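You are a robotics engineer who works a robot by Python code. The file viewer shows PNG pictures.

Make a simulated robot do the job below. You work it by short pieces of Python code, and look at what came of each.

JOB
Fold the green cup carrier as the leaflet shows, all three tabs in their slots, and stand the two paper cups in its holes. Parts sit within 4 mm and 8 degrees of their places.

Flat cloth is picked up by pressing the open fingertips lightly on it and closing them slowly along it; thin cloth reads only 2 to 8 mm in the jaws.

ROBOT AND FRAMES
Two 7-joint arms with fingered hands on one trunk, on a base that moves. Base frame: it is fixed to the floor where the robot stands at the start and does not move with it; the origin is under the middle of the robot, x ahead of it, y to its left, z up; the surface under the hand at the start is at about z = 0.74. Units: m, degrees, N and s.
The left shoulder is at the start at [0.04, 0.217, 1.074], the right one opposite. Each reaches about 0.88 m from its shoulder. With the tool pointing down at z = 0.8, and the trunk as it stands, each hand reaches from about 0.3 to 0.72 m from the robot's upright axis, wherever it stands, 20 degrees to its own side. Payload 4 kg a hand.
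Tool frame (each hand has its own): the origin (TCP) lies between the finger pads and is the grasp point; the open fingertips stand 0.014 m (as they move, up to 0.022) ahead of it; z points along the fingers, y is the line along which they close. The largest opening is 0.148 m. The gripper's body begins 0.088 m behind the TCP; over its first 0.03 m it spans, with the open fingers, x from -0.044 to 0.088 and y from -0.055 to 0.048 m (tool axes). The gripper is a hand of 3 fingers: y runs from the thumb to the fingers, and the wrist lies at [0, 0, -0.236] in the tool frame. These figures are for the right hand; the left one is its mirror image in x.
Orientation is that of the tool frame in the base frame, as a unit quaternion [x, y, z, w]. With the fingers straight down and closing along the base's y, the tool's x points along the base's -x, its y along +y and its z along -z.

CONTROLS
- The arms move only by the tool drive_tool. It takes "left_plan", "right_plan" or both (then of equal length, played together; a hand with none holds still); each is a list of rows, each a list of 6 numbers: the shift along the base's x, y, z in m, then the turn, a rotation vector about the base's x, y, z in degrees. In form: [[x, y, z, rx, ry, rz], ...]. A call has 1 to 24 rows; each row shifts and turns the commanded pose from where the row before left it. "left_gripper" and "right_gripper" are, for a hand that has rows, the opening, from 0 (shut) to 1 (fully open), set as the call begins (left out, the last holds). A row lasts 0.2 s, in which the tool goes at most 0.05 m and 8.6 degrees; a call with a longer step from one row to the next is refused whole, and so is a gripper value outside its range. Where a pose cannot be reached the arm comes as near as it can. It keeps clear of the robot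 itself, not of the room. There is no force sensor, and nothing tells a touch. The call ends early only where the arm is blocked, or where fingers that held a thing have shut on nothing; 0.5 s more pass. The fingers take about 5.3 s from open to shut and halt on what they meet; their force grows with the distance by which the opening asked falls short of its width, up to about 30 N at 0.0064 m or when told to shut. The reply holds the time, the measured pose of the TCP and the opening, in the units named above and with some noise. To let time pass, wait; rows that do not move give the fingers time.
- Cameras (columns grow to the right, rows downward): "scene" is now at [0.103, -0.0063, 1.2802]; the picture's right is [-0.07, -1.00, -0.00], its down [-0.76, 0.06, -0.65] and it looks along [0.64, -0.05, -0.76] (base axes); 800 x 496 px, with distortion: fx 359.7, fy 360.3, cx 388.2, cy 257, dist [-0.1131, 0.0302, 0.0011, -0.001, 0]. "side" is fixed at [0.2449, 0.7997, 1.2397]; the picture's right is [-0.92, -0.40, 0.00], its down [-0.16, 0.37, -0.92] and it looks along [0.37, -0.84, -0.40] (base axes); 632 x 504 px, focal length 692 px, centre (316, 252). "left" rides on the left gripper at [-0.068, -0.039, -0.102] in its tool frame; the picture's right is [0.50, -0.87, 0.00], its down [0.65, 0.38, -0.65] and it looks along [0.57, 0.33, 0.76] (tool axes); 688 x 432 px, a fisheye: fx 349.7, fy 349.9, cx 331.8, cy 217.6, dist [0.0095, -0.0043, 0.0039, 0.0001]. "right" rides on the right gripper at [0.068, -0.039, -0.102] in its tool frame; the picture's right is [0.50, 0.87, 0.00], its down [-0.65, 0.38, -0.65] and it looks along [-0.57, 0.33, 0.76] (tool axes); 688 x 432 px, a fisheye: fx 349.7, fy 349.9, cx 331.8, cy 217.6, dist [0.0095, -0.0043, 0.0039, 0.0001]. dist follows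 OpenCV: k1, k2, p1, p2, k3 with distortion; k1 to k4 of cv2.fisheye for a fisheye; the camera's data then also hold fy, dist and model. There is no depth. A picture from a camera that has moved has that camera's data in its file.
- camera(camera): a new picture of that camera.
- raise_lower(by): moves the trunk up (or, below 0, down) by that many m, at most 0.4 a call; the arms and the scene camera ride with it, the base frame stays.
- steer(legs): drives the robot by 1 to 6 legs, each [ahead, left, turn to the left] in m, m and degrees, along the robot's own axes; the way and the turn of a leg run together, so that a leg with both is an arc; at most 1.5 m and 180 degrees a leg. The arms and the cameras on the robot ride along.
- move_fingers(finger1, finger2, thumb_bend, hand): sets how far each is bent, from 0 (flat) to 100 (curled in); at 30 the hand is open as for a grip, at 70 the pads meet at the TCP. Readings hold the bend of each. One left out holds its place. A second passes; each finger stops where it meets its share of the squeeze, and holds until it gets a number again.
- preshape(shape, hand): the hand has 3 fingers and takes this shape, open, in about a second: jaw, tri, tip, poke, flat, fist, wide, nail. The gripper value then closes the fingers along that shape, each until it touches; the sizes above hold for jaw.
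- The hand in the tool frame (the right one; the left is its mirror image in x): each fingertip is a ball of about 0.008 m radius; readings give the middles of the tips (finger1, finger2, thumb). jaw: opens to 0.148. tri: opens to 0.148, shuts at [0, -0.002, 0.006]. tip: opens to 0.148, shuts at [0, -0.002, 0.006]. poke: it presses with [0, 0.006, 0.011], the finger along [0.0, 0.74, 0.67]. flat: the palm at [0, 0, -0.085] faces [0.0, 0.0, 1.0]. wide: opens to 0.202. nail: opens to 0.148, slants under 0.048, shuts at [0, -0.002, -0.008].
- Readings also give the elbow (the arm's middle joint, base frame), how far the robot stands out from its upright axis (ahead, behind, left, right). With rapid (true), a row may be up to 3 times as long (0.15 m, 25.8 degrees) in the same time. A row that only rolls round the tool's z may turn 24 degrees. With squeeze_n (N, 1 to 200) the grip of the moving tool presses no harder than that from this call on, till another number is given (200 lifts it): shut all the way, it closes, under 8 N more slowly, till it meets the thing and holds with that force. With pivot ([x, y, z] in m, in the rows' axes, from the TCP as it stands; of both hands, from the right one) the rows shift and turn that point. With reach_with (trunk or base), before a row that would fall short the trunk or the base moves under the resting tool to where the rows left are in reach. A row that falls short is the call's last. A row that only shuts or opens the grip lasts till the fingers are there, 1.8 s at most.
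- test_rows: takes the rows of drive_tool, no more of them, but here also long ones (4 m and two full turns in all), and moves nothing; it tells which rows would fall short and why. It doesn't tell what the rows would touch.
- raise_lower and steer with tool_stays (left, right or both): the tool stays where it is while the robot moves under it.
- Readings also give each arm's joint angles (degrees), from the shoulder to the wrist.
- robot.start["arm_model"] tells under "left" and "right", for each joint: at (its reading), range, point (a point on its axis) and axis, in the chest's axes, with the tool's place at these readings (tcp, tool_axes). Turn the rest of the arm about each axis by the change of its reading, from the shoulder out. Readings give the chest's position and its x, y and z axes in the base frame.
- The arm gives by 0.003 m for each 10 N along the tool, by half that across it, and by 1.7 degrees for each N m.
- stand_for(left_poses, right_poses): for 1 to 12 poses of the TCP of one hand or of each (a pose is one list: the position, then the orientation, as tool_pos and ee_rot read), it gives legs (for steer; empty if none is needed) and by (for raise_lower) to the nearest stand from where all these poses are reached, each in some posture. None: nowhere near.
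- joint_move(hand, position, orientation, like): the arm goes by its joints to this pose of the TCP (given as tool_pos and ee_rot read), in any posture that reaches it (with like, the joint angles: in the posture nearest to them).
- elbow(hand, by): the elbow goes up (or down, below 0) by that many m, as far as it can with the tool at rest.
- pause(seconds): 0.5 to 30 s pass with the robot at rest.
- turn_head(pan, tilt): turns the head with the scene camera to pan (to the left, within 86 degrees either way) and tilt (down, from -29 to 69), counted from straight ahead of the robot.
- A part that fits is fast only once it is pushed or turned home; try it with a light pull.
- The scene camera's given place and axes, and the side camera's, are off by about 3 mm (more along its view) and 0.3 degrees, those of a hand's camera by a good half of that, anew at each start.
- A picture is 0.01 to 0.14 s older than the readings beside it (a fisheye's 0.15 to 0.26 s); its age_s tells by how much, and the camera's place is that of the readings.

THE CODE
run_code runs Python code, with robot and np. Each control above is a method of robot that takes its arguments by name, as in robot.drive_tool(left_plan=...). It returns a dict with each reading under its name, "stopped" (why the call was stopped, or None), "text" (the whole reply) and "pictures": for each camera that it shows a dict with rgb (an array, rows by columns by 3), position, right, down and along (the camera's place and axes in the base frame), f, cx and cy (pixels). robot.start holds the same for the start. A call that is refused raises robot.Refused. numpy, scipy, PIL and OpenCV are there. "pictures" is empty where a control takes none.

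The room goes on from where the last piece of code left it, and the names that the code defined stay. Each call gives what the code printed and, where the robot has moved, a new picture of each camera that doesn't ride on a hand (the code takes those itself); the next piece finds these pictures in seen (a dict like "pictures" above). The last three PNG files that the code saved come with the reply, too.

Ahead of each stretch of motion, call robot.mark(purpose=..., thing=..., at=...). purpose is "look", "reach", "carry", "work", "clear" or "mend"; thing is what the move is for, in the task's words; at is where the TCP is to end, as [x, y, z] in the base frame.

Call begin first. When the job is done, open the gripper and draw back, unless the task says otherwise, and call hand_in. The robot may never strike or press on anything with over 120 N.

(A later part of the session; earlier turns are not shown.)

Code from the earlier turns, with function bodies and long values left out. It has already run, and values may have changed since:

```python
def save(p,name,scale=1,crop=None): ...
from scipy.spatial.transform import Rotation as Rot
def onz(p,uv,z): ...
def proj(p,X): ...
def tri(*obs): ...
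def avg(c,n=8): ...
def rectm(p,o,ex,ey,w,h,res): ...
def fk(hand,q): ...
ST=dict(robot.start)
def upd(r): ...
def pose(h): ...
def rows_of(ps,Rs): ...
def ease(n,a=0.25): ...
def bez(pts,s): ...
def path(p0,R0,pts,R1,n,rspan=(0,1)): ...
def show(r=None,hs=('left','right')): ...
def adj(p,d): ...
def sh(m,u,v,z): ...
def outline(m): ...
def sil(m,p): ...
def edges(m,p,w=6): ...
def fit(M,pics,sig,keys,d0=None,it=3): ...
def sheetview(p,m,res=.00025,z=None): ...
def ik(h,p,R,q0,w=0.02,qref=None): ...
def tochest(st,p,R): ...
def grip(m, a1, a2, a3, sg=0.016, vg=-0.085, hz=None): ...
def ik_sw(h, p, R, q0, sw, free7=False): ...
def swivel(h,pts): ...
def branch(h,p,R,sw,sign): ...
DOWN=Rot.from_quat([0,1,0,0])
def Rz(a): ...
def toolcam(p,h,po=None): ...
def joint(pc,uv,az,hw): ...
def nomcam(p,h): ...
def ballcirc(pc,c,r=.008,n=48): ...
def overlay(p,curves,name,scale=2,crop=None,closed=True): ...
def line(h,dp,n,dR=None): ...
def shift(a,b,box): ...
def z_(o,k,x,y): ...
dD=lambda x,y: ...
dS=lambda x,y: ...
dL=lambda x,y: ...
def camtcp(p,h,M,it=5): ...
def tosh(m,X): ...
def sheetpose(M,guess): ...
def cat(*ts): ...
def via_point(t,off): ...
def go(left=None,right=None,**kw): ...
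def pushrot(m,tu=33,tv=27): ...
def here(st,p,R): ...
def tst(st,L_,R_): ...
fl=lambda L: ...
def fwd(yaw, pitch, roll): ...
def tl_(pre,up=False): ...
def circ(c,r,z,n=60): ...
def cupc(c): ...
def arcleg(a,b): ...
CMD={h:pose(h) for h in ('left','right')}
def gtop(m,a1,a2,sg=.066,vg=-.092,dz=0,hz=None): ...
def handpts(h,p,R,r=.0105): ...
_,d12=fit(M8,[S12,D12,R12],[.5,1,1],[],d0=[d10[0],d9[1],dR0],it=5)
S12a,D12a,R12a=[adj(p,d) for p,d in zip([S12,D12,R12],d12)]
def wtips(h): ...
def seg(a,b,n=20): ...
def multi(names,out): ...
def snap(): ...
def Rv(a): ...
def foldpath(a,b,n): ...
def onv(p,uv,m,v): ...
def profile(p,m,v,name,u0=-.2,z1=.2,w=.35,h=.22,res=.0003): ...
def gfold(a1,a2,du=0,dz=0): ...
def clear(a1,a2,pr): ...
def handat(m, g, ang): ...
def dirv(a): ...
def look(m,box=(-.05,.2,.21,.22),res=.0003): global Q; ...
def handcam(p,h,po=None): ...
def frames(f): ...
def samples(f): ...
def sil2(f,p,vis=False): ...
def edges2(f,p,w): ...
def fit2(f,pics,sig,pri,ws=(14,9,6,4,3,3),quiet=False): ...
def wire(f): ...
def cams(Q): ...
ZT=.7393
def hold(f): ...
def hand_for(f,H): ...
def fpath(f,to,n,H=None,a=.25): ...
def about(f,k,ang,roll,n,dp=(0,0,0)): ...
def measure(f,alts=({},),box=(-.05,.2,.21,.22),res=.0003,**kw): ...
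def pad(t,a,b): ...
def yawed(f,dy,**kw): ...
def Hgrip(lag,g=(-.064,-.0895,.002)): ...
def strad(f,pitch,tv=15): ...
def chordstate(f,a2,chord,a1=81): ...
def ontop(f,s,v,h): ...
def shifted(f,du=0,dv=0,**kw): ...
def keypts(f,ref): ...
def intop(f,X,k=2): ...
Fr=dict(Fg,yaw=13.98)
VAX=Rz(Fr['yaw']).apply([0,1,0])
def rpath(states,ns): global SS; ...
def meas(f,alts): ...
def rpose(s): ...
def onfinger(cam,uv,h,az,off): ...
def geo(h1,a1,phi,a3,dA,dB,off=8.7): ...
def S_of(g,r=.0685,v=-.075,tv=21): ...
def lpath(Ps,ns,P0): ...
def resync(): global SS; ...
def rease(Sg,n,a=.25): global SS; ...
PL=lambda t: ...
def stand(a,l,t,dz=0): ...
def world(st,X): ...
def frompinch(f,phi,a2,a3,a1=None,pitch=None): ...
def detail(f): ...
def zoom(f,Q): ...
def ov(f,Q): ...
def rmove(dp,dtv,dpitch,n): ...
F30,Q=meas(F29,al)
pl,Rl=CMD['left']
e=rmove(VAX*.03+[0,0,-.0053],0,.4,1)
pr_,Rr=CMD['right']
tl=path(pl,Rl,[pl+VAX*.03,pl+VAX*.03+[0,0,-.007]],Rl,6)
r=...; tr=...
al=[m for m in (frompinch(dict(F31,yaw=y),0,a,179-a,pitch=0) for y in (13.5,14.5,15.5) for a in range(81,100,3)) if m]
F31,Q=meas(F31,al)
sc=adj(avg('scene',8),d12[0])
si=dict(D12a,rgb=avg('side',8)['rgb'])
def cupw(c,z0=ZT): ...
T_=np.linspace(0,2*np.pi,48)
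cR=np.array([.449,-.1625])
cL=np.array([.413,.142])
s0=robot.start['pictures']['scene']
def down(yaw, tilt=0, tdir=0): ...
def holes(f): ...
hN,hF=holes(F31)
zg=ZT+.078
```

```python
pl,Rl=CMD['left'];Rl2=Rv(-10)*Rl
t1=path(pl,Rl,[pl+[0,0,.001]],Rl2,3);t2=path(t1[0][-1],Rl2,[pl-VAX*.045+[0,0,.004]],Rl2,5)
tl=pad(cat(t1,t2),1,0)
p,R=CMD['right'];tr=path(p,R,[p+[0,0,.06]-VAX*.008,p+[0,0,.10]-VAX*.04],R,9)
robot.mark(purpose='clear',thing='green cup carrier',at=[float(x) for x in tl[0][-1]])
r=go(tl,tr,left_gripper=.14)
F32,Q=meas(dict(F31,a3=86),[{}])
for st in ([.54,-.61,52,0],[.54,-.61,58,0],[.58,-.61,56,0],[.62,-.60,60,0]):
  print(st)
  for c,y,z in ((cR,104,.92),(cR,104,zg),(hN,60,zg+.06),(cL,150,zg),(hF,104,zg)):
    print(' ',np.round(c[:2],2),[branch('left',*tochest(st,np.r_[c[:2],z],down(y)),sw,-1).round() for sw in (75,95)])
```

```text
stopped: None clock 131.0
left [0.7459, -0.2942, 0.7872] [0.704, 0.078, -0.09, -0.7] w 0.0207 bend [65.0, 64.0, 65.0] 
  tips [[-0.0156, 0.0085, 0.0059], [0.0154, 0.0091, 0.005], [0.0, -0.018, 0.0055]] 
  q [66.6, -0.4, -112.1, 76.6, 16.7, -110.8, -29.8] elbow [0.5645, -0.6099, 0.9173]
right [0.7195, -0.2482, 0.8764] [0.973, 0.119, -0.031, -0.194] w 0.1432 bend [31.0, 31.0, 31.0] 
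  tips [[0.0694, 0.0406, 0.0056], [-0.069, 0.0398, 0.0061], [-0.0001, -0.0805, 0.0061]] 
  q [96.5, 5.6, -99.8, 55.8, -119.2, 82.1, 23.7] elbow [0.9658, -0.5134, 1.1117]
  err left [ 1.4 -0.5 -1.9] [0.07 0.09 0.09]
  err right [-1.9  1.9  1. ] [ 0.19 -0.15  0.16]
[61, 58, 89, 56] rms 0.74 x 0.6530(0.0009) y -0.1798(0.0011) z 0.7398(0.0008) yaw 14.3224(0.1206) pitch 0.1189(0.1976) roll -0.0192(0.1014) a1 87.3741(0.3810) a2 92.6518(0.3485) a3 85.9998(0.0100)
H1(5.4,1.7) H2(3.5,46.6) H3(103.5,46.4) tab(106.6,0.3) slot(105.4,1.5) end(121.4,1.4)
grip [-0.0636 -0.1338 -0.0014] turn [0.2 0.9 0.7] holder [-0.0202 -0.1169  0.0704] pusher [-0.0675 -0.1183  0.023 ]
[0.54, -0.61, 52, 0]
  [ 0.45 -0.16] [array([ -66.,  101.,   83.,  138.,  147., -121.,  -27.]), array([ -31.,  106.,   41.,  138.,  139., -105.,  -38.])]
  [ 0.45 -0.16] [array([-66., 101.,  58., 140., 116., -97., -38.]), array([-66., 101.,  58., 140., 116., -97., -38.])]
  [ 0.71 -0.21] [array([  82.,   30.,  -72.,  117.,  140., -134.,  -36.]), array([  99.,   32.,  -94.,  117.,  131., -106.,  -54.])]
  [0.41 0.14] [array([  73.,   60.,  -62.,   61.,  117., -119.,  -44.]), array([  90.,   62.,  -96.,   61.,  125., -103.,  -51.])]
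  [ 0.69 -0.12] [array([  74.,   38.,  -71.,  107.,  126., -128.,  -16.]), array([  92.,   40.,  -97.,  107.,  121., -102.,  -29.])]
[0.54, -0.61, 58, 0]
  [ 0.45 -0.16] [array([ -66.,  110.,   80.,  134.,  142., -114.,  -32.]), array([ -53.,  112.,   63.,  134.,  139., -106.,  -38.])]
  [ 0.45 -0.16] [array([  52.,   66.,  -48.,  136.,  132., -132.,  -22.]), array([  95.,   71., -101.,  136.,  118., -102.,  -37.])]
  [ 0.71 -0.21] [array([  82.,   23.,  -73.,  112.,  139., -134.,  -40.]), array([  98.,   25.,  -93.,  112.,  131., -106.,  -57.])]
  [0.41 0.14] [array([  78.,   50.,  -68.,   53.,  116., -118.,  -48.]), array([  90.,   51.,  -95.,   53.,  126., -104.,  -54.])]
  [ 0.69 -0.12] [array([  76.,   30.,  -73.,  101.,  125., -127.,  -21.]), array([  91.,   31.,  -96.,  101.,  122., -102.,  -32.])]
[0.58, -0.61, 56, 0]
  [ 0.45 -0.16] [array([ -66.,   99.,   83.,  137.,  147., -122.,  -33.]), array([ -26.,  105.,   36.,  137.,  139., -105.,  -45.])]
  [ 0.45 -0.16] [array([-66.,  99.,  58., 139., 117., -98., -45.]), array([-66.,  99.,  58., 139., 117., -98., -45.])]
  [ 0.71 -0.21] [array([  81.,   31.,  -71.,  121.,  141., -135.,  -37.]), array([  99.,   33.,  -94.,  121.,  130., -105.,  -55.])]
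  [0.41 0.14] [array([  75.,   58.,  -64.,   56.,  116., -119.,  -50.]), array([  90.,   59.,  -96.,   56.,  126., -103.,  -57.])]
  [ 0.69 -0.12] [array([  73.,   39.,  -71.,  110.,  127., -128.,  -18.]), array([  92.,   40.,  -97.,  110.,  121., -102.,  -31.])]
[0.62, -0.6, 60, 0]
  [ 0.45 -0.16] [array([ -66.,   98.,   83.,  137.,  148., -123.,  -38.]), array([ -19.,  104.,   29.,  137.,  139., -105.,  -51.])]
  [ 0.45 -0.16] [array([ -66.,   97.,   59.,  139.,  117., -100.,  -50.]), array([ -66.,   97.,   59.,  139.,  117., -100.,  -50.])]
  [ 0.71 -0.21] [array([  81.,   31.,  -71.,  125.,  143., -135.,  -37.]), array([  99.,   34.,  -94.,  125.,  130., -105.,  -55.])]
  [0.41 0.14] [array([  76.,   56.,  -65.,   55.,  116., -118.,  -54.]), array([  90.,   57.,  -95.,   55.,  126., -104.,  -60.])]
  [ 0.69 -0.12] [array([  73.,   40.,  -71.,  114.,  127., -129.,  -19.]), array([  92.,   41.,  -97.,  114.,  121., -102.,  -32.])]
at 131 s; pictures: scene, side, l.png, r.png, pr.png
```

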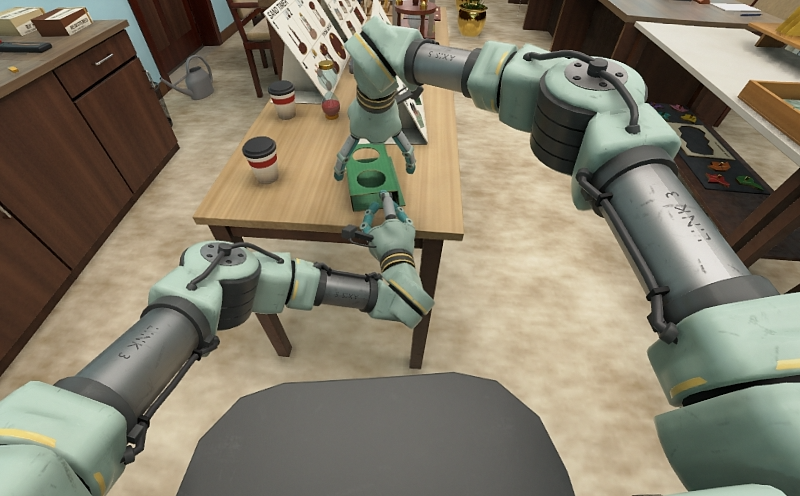

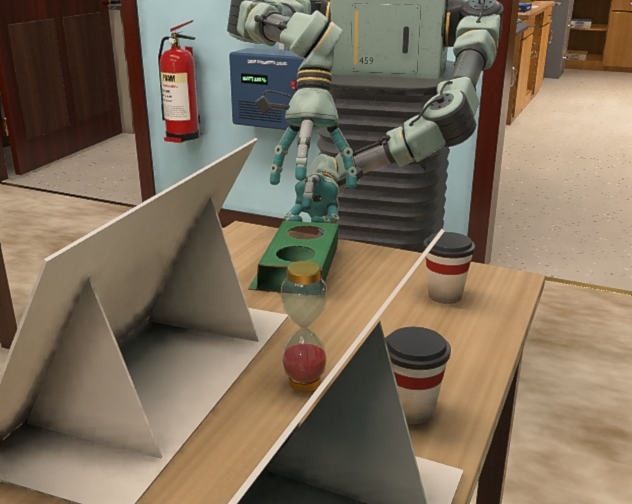

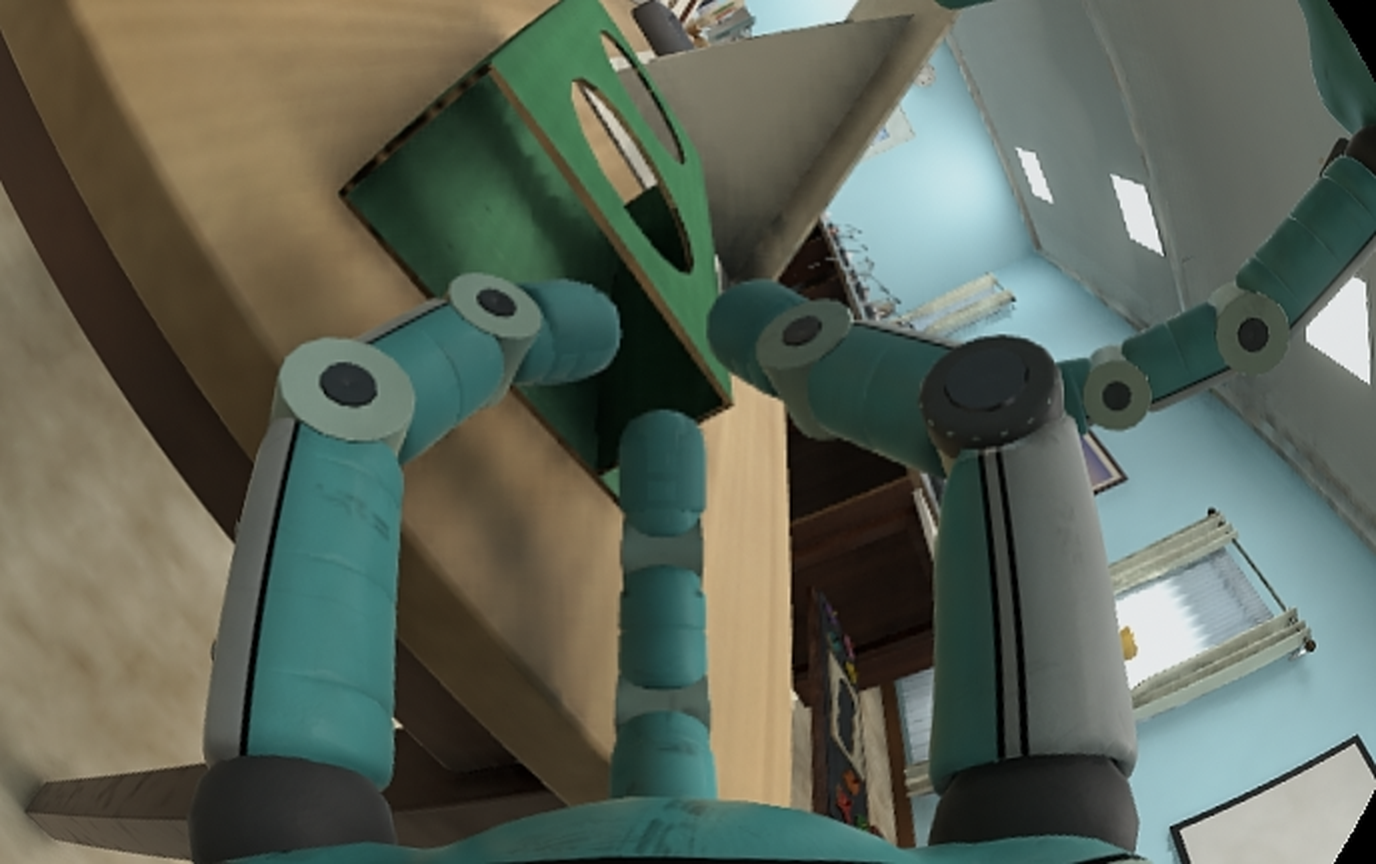

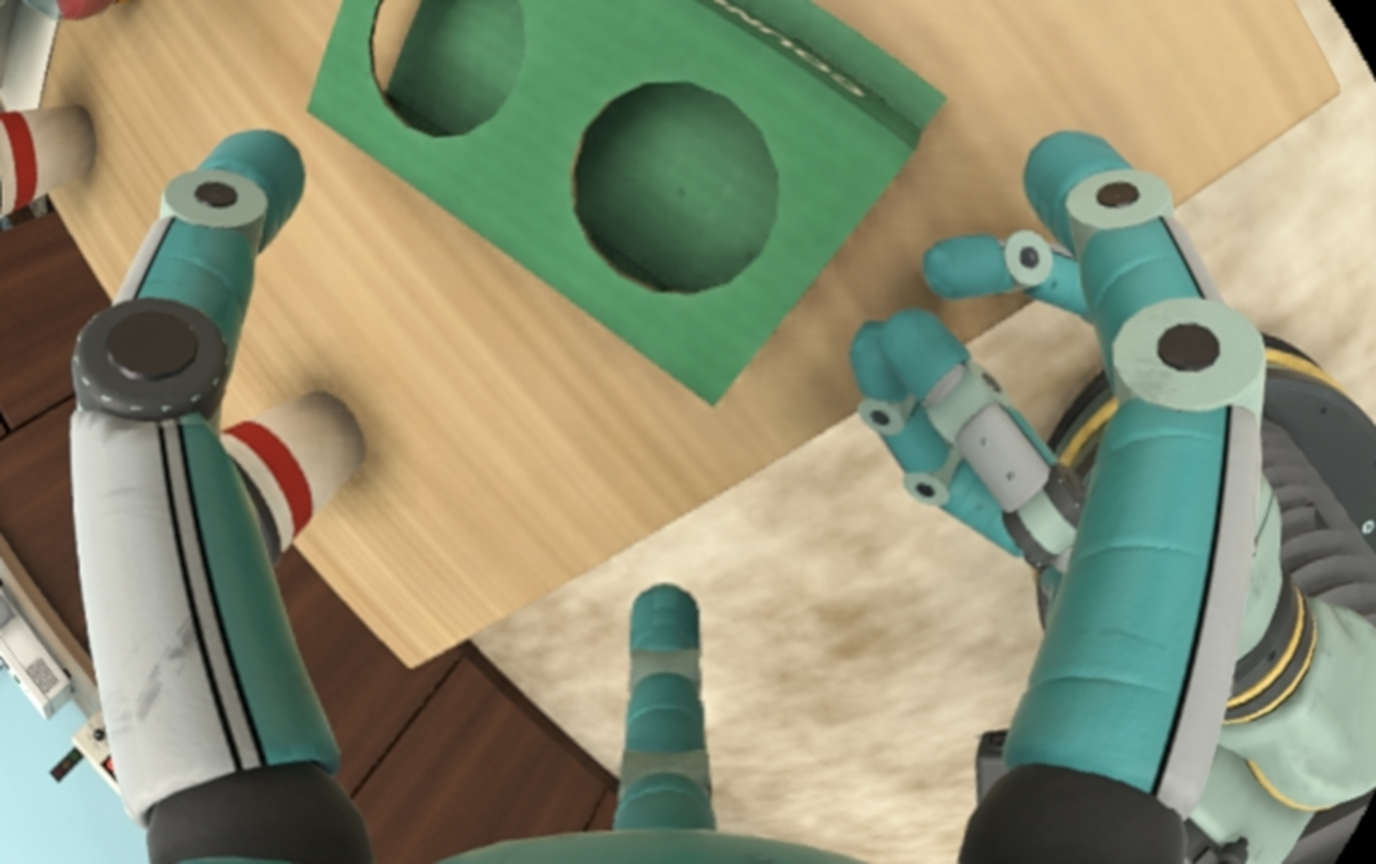

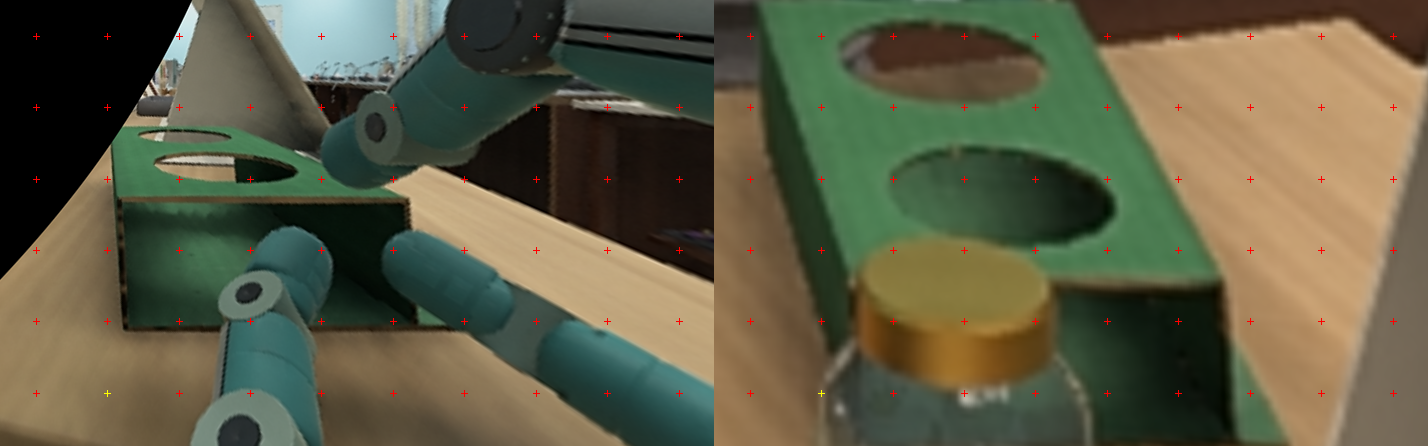

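```python
st0=np.array([*ST['robot x, y, heading'],0.]);stN=np.array([.55,-.62,64.,0])
def rel(st,a,l,z): d=Rz(st[2]).apply([a,l,0]);return np.array([st[0]+d[0],st[1]+d[1],z])
pl,Rl=CMD['left'];p,R=CMD['right']
gl=rel(st0,.385,.28,.905);gr=rel(st0,.38,-.22,.96)
tl=path(pl,Rl,[pl-VAX*.06+[0,0,.03],gl],down(st0[2]+28),16)
tr=path(p,R,[p+[.03,-.06,.06],gr],down(104),16)
robot.mark(purpose='reach',thing='paper cup',at=[float(x) for x in gl])
r=go(tl,tr,left_gripper=.72)
print(arcleg(st0,stN),ST['stands out'])
```

```text
stopped: None clock 135.3
left [0.4678, -0.6104, 0.904] [0.95, 0.311, 0.001, -0.003] w 0.1051 bend [41.0, 41.0, 42.0] 
  tips [[-0.0524, 0.0298, 0.0065], [0.053, 0.0311, 0.006], [-0.0001, -0.0609, 0.0057]] 
  q [86.5, 60.0, -71.1, 126.6, 145.0, -130.3, -37.9] elbow [0.2549, -0.7816, 1.0731]
right [0.9612, -0.5368, 0.9615] [0.993, 0.121, 0.0, -0.001] w 0.1432 bend [31.0, 31.0, 31.0] 
  tips [[0.0694, 0.0406, 0.0056], [-0.069, 0.0398, 0.0061], [-0.0001, -0.0805, 0.0061]] 
  q [117.1, 49.7, -98.7, 124.9, -104.5, 109.6, 33.2] elbow [1.2351, -0.6076, 1.1888]
  err left [-0.2 -1.8 -1. ] [ 0.36 -0.   -0.25]
  err right [-2.   2.9  1.5] [ 0.11  0.01 -0.11]
[0.29024281043120354, 0.3033275819106336, -34.5] [0.471, 0.276, 0.589, 0.543]
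at 135 s; pictures: scene, side
```

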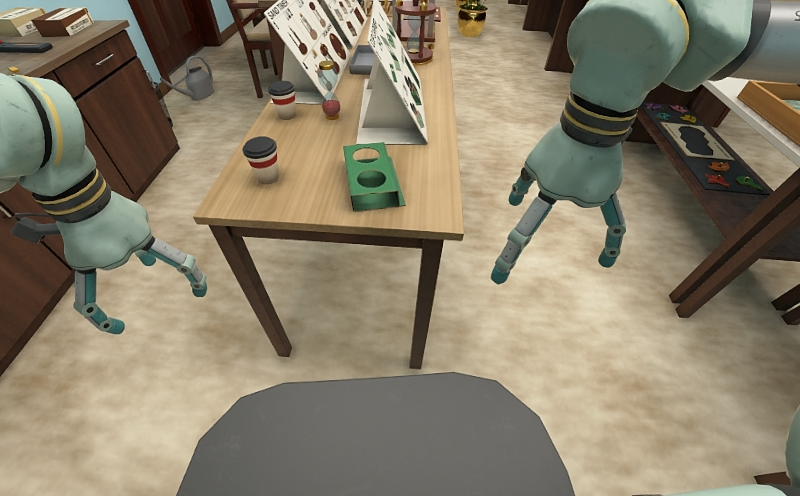

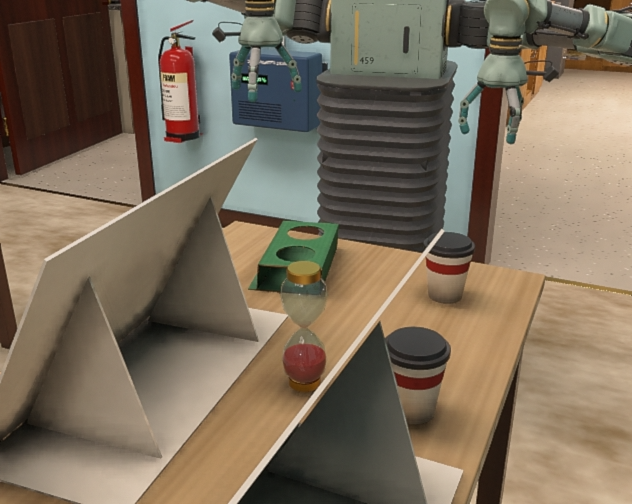

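```python
robot.mark(purpose='reach',thing='paper cup',at=[float(x) for x in rel(stN,.385,.28,.905)])
r=robot.steer(legs=[arcleg(st0,stN)]);show(r);print(ST['robot x, y, heading'])
for h in CMD: CMD[h]=pose(h)
Q=snap();Q['pose']={h:pose(h) for h in CMD};C=cams(Q)
def holec(f): return [circ(h,.0321,h[2]) for h in holes(f)]
for i,n in ((0,'sc.png'),(2,'l.png'),(3,'r.png')):
    overlay(C[i],[proj(C[i],c) for c in wire(F32)+holec(F32)+cupw(cR)+cupw(cL)],n,2,closed=False)
```

```text
stopped: None clock 138.4
left [0.4693, -0.1453, 0.9036] [1.0, 0.015, 0.001, -0.001] w 0.1051 bend [41.0, 41.0, 42.0] 
  tips [[-0.0524, 0.0298, 0.0065], [0.053, 0.0311, 0.006], [-0.0001, -0.0609, 0.0057]] 
  q [86.5, 60.0, -71.1, 126.5, 144.9, -130.3, -38.1] elbow [0.1956, -0.1658, 1.0703]
right [0.9175, -0.3665, 0.9628] [0.984, -0.178, 0.0, 0.0] w 0.1432 bend [31.0, 31.0, 31.0] 
  tips [[0.0694, 0.0406, 0.0056], [-0.069, 0.0398, 0.0061], [-0.0001, -0.0805, 0.0061]] 
  q [117.0, 49.6, -98.8, 124.7, -104.6, 109.6, 33.1] elbow [1.1004, -0.5801, 1.1895]
[0.556, -0.6158, 64.0]
at 138 s; pictures: scene, side, sc.png, l.png, r.png
```

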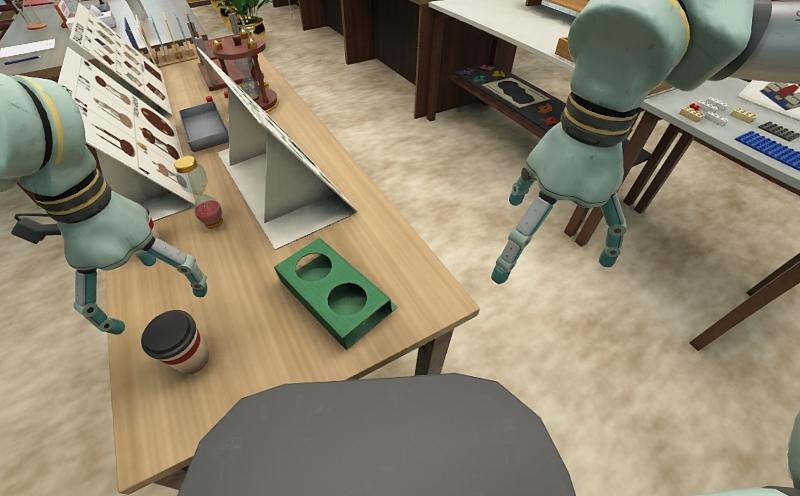

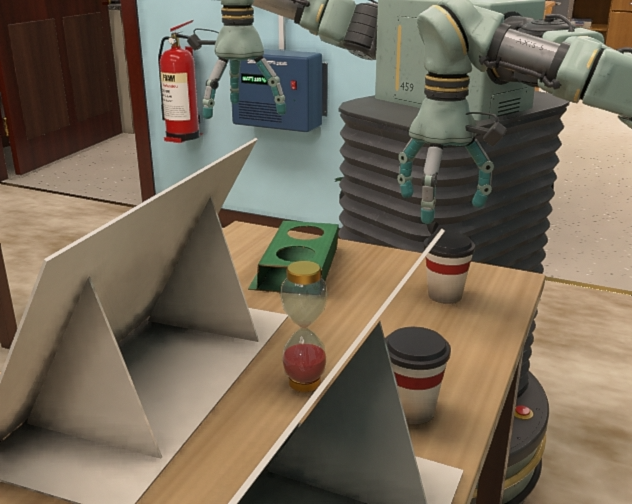

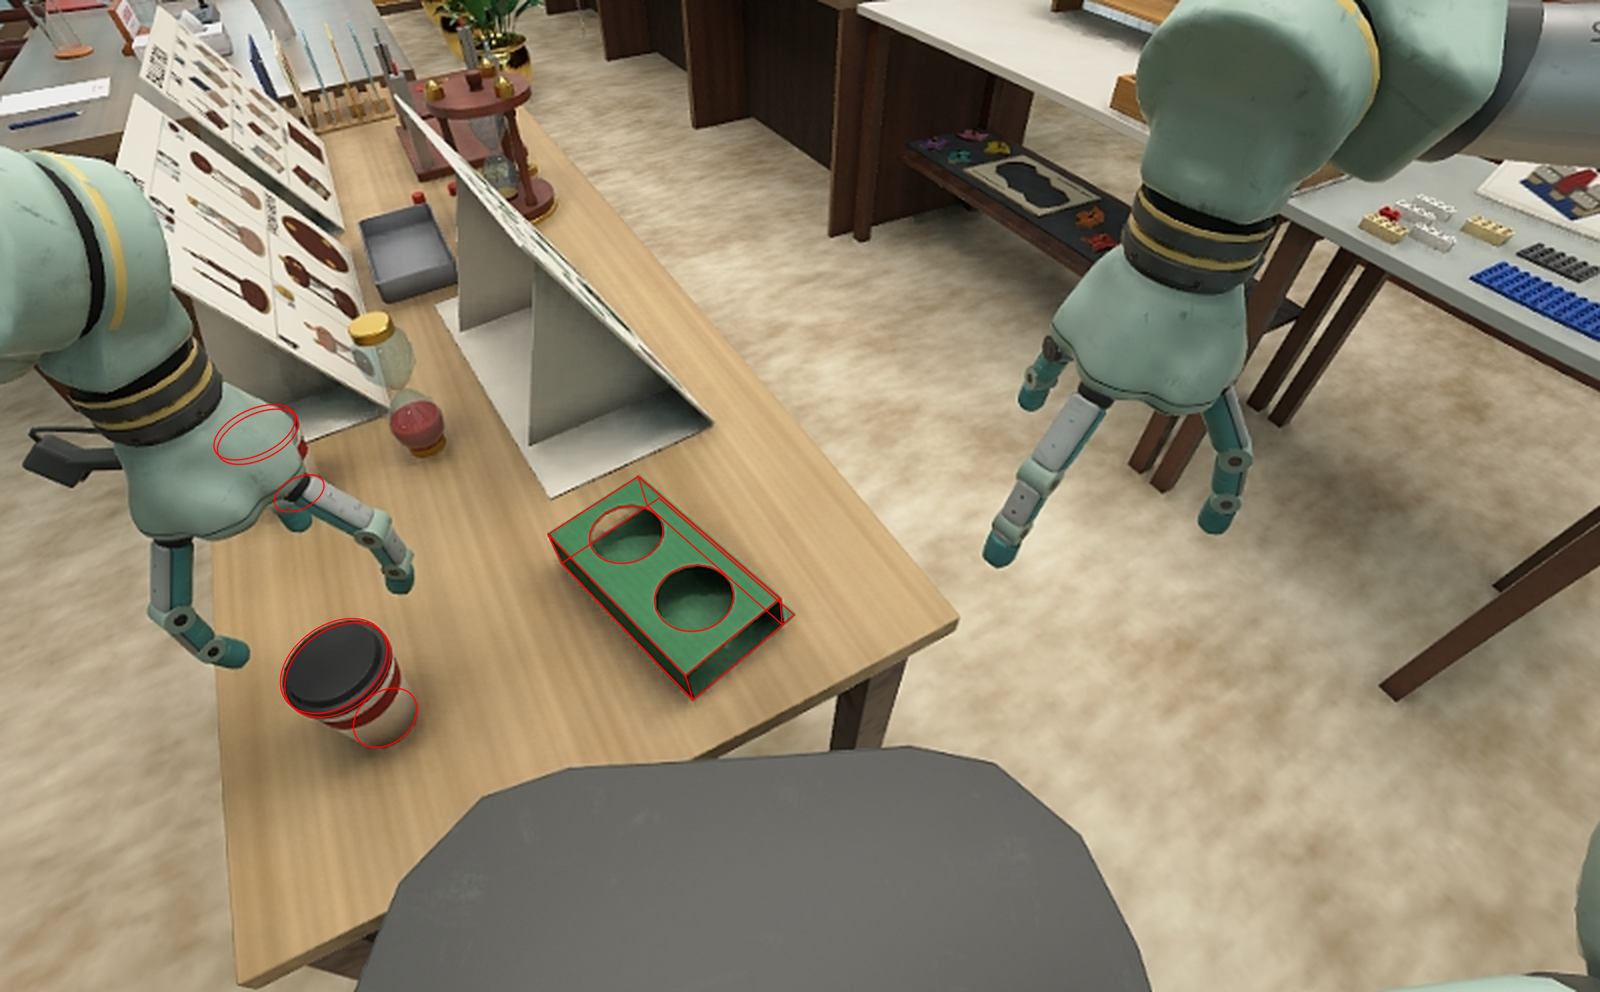

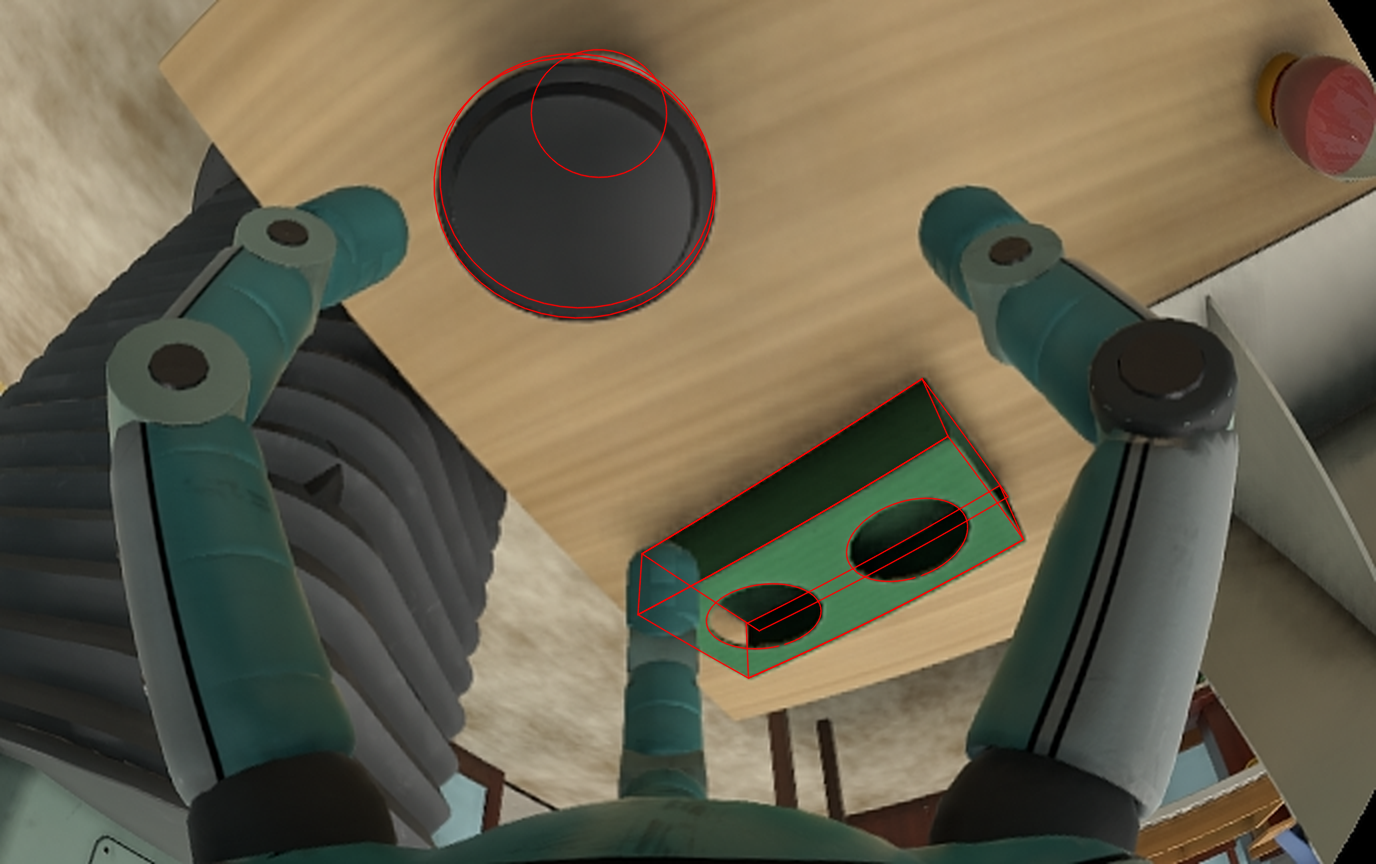

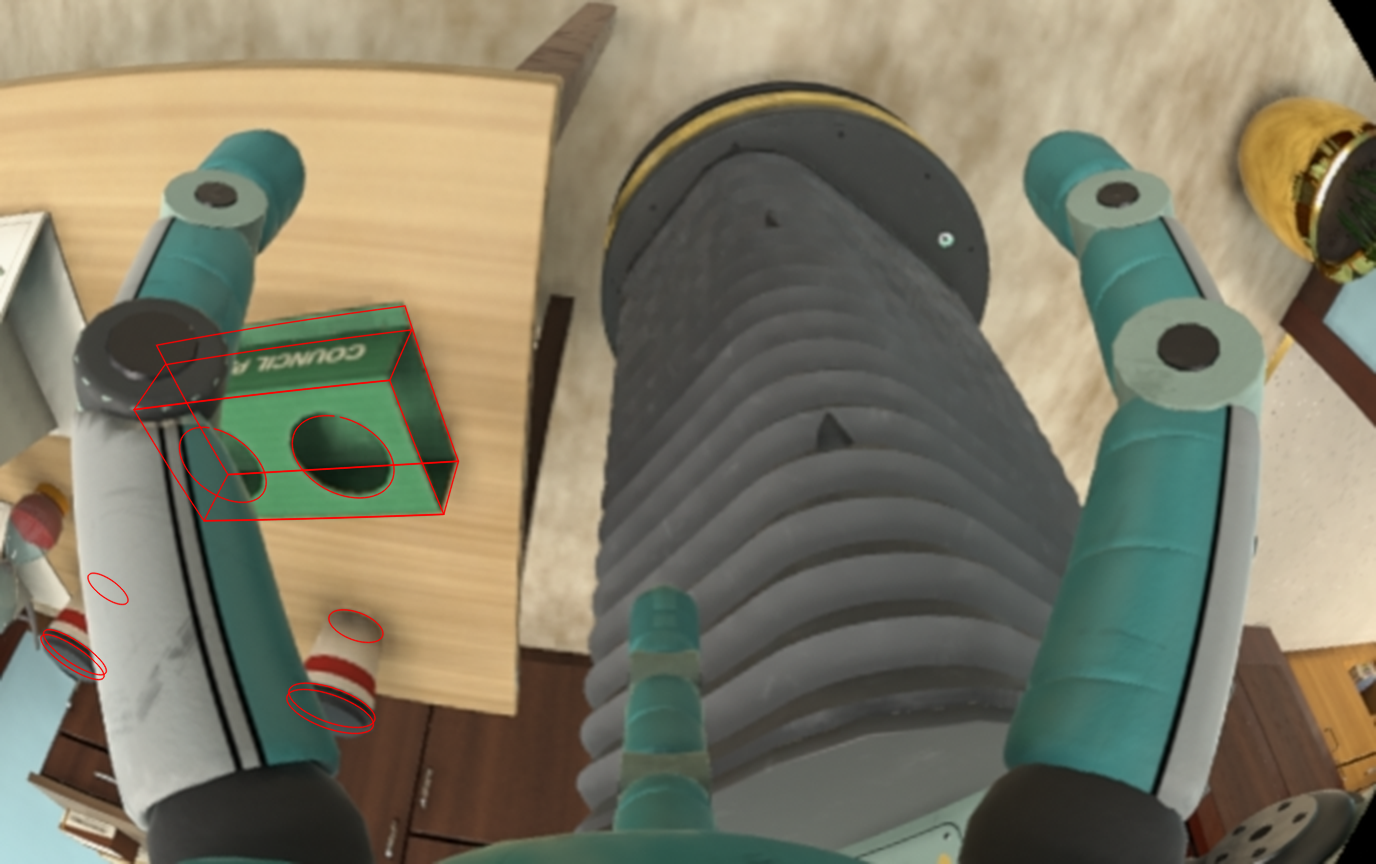

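```python
cR=np.array([.450,-.163]);zg=ZT+.076
p,R=CMD['left'];Rg=down(92)
tl=path(p,R,[np.r_[cR,p[2]-.02],np.r_[cR,zg+.05],np.r_[cR,zg]],Rg,8)
robot.mark(purpose='reach',thing='paper cup',at=[float(x) for x in tl[0][-1]])
r=go(tl,left_gripper=.64)
def lview(cups,name='l.png',extra=[]):
    global Pl
    Pl=handcam(avg('left',4),'left');overlay(Pl,[proj(Pl,c) for cc in cups for c in cc]+[proj(Pl,c) for c in extra],name,2,closed=False)
lview([cupw(cR)])
if r and not r['stopped'] and np.linalg.norm(pose('left')[0]-np.r_[cR,zg])<.003:
    r=go(left=line('left',(0,0,0),1),left_gripper=0,squeeze_n=8)
    lview([cupw(cR)],'r.png')
```

```text
stopped: None clock 140.7
left [0.4492, -0.1642, 0.8145] [1.0, 0.018, 0.001, -0.001] w 0.0936 bend [45.0, 44.0, 45.0] 
  tips [[-0.047, 0.0267, 0.0068], [0.0481, 0.0277, 0.0067], [0.0004, -0.0557, 0.0062]] 
  q [68.9, 63.8, -68.5, 132.3, 125.9, -121.0, -44.2] elbow [0.1729, -0.1871, 1.0161]
  err left [-0.8 -1.2 -0.8] [ 0.12 -0.11  0.06]
stopped: None clock 145.5
left [0.4483, -0.164, 0.8165] [1.0, 0.019, 0.002, 0.0] w 0.003 bend [68.0, 64.0, 70.0] 
  tips [[-0.0109, 0.0036, 0.0069], [0.0172, 0.0081, 0.0049], [0.0001, -0.0029, 0.0048]] 
  q [69.0, 63.9, -68.5, 132.3, 126.0, -120.9, -44.3] elbow [0.1711, -0.1898, 1.0183]
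  err left [-1.7 -1.   1.2] [ 0.   -0.23  0.18]
at 146 s; pictures: scene, side, l.png, r.png
```

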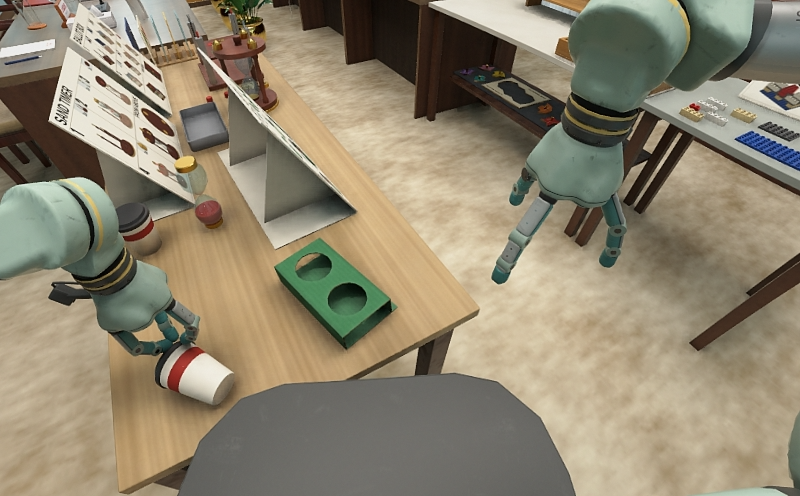

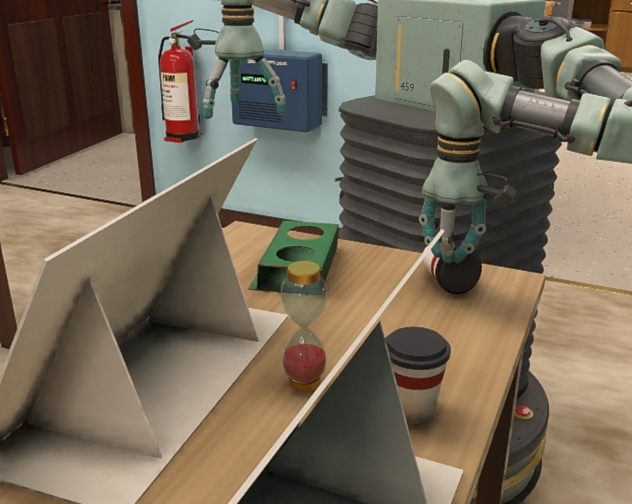

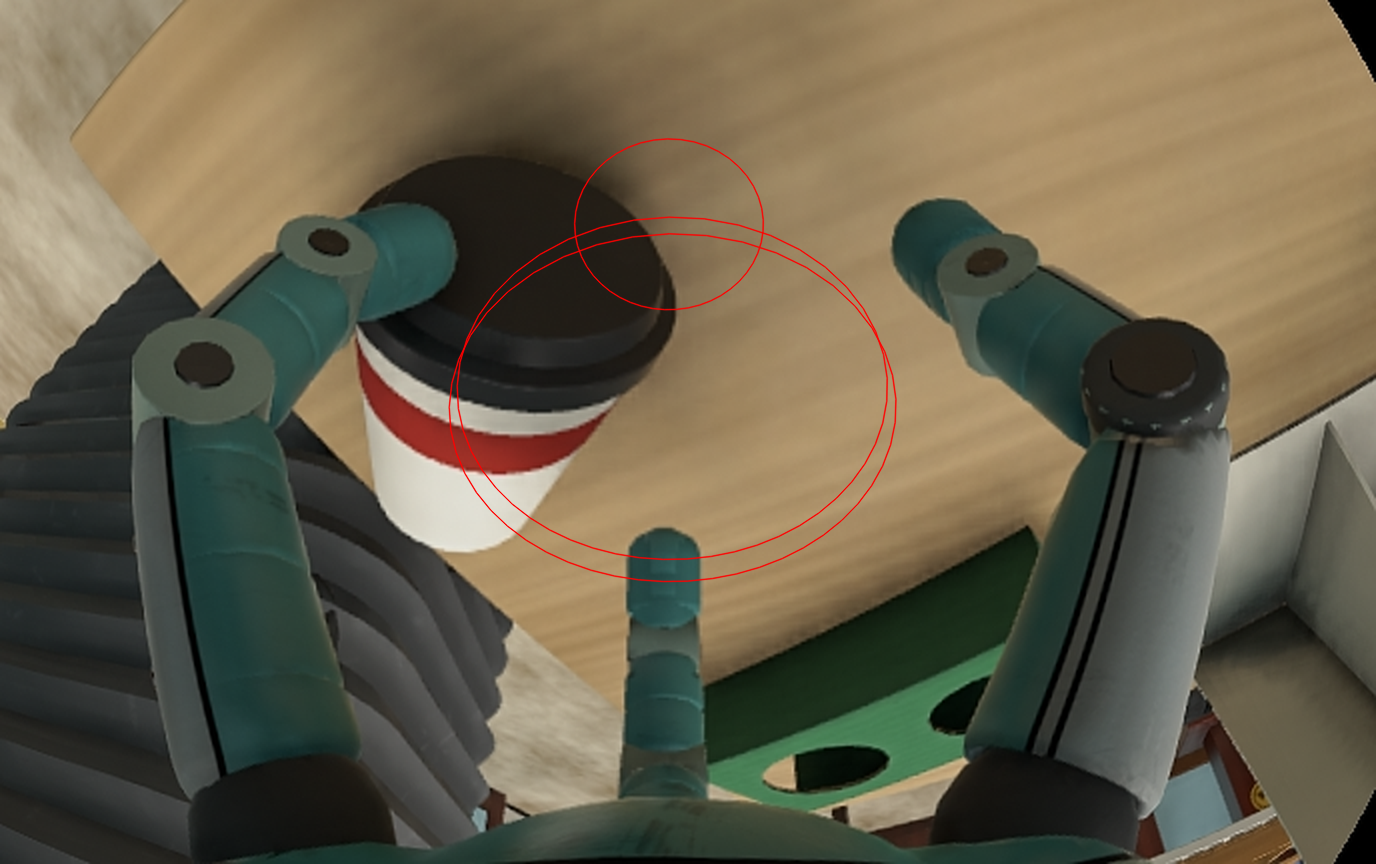

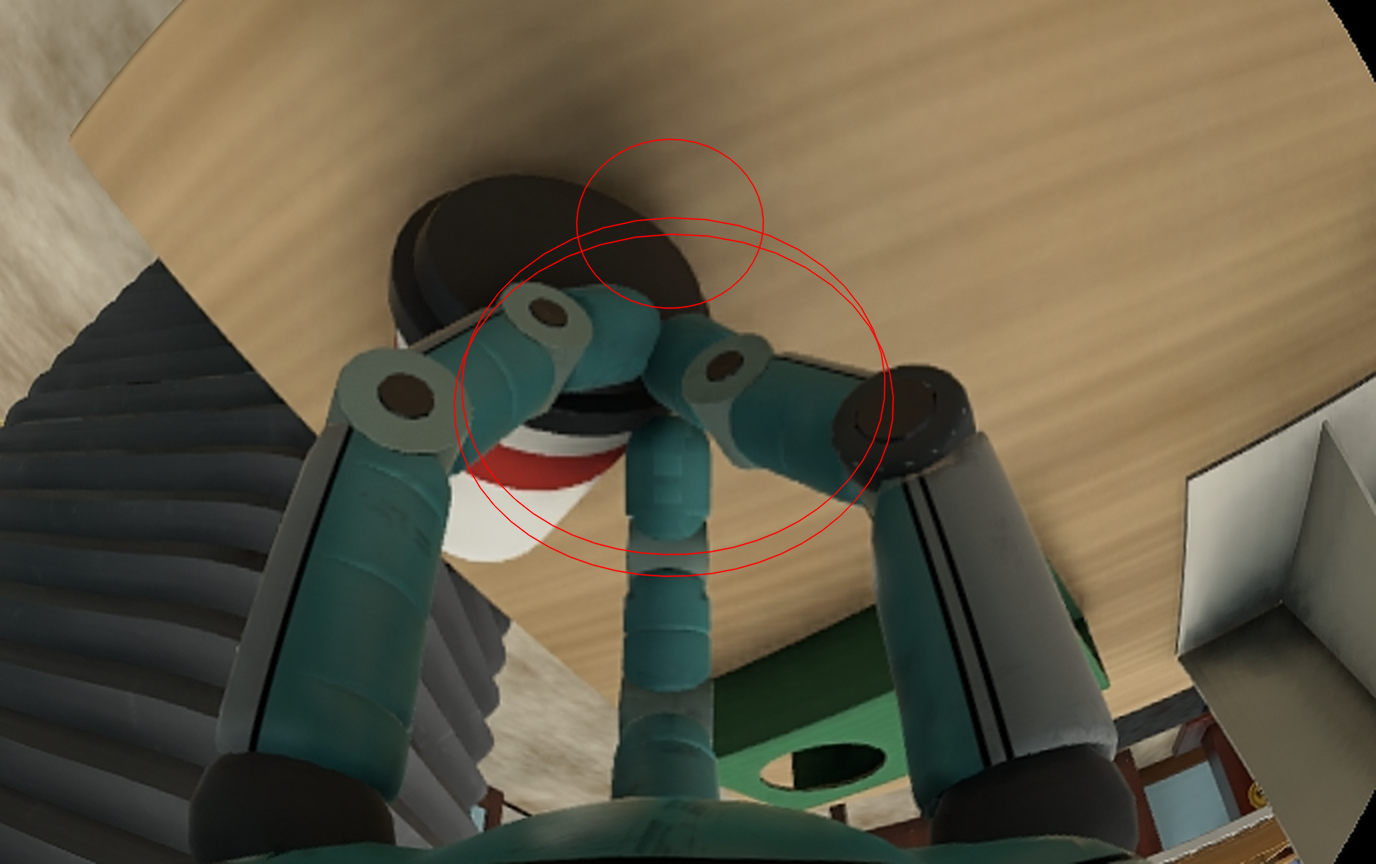

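```python
Q=snap();Q['pose']={h:pose(h) for h in CMD};C=cams(Q)
PROF=[(.026,0),(.0385,.083),(.0385,.089),(.0335,.089),(.0335,.095)]
def cup3(o,ax,prof=PROF,n=48):
    ax=np.array(ax,float)/np.linalg.norm(ax);a=np.cross(ax,[.3,.1,1] if abs(ax[2])<.9 else [1,0,0]);a/=np.linalg.norm(a);b=np.cross(ax,a);t=np.linspace(0,2*np.pi,n)
    return [o+ax*h+r_*(np.cos(t)[:,None]*a+np.sin(t)[:,None]*b) for r_,h in prof]
EL=np.arctan(.0125/.083)
def lying(x,y,az): return np.array([x,y,ZT+.026*np.cos(EL)]),np.array([np.cos(np.radians(az))*np.cos(EL),np.sin(np.radians(az))*np.cos(EL),np.sin(EL)])
lidc,e=tri((C[1],(460,272)),(C[2],(548/2,268/2)));print(lidc,e)
b=onz(C[0],(224,389),ZT+.026);print(b)
az=np.degrees(np.arctan2(*(lidc-b)[[1,0]]));o,ax=lying(0,0,az);o[:2]=(lidc-ax*.095)[:2];print(o,az)
def cupov(C,o,ax,tips=True):
    for i,n,s,w in ((0,'a.png',6,60),(1,'b.png',7,50),(3,'c.png',6,45)):
        c=proj(C[i],o+ax*.05)[0].astype(int);overlay(C[i],[proj(C[i],k) for k in cup3(o,ax)]+([ballcirc(C[i],t) for t in wtips('left')] if tips else []),n,s,(c[0]-w,c[1]-w,c[0]+w,c[1]+w),closed=False)
    multi(['a.png','b.png','c.png'],'d.png');overlay(C[2],[proj(C[2],k) for k in cup3(o,ax)],'l.png',2,closed=False)
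cupov(C,o,ax)
for t in wtips('left'): d=t-o;print(d@ax,np.linalg.norm(d-ax*(d@ax)))
```

```text
[ 0.4324 -0.1859  0.7736] [0.0004, 0.0004]
[ 0.4891 -0.2535  0.7653]
[ 0.4928 -0.2579  0.765 ] 130.01704129137065
0.10982897740852698 0.03243986749374861
0.08958859266231628 0.04851291346984931
0.1085566366805126 0.04177420858397428
at 146 s; pictures: d.png, l.png
```

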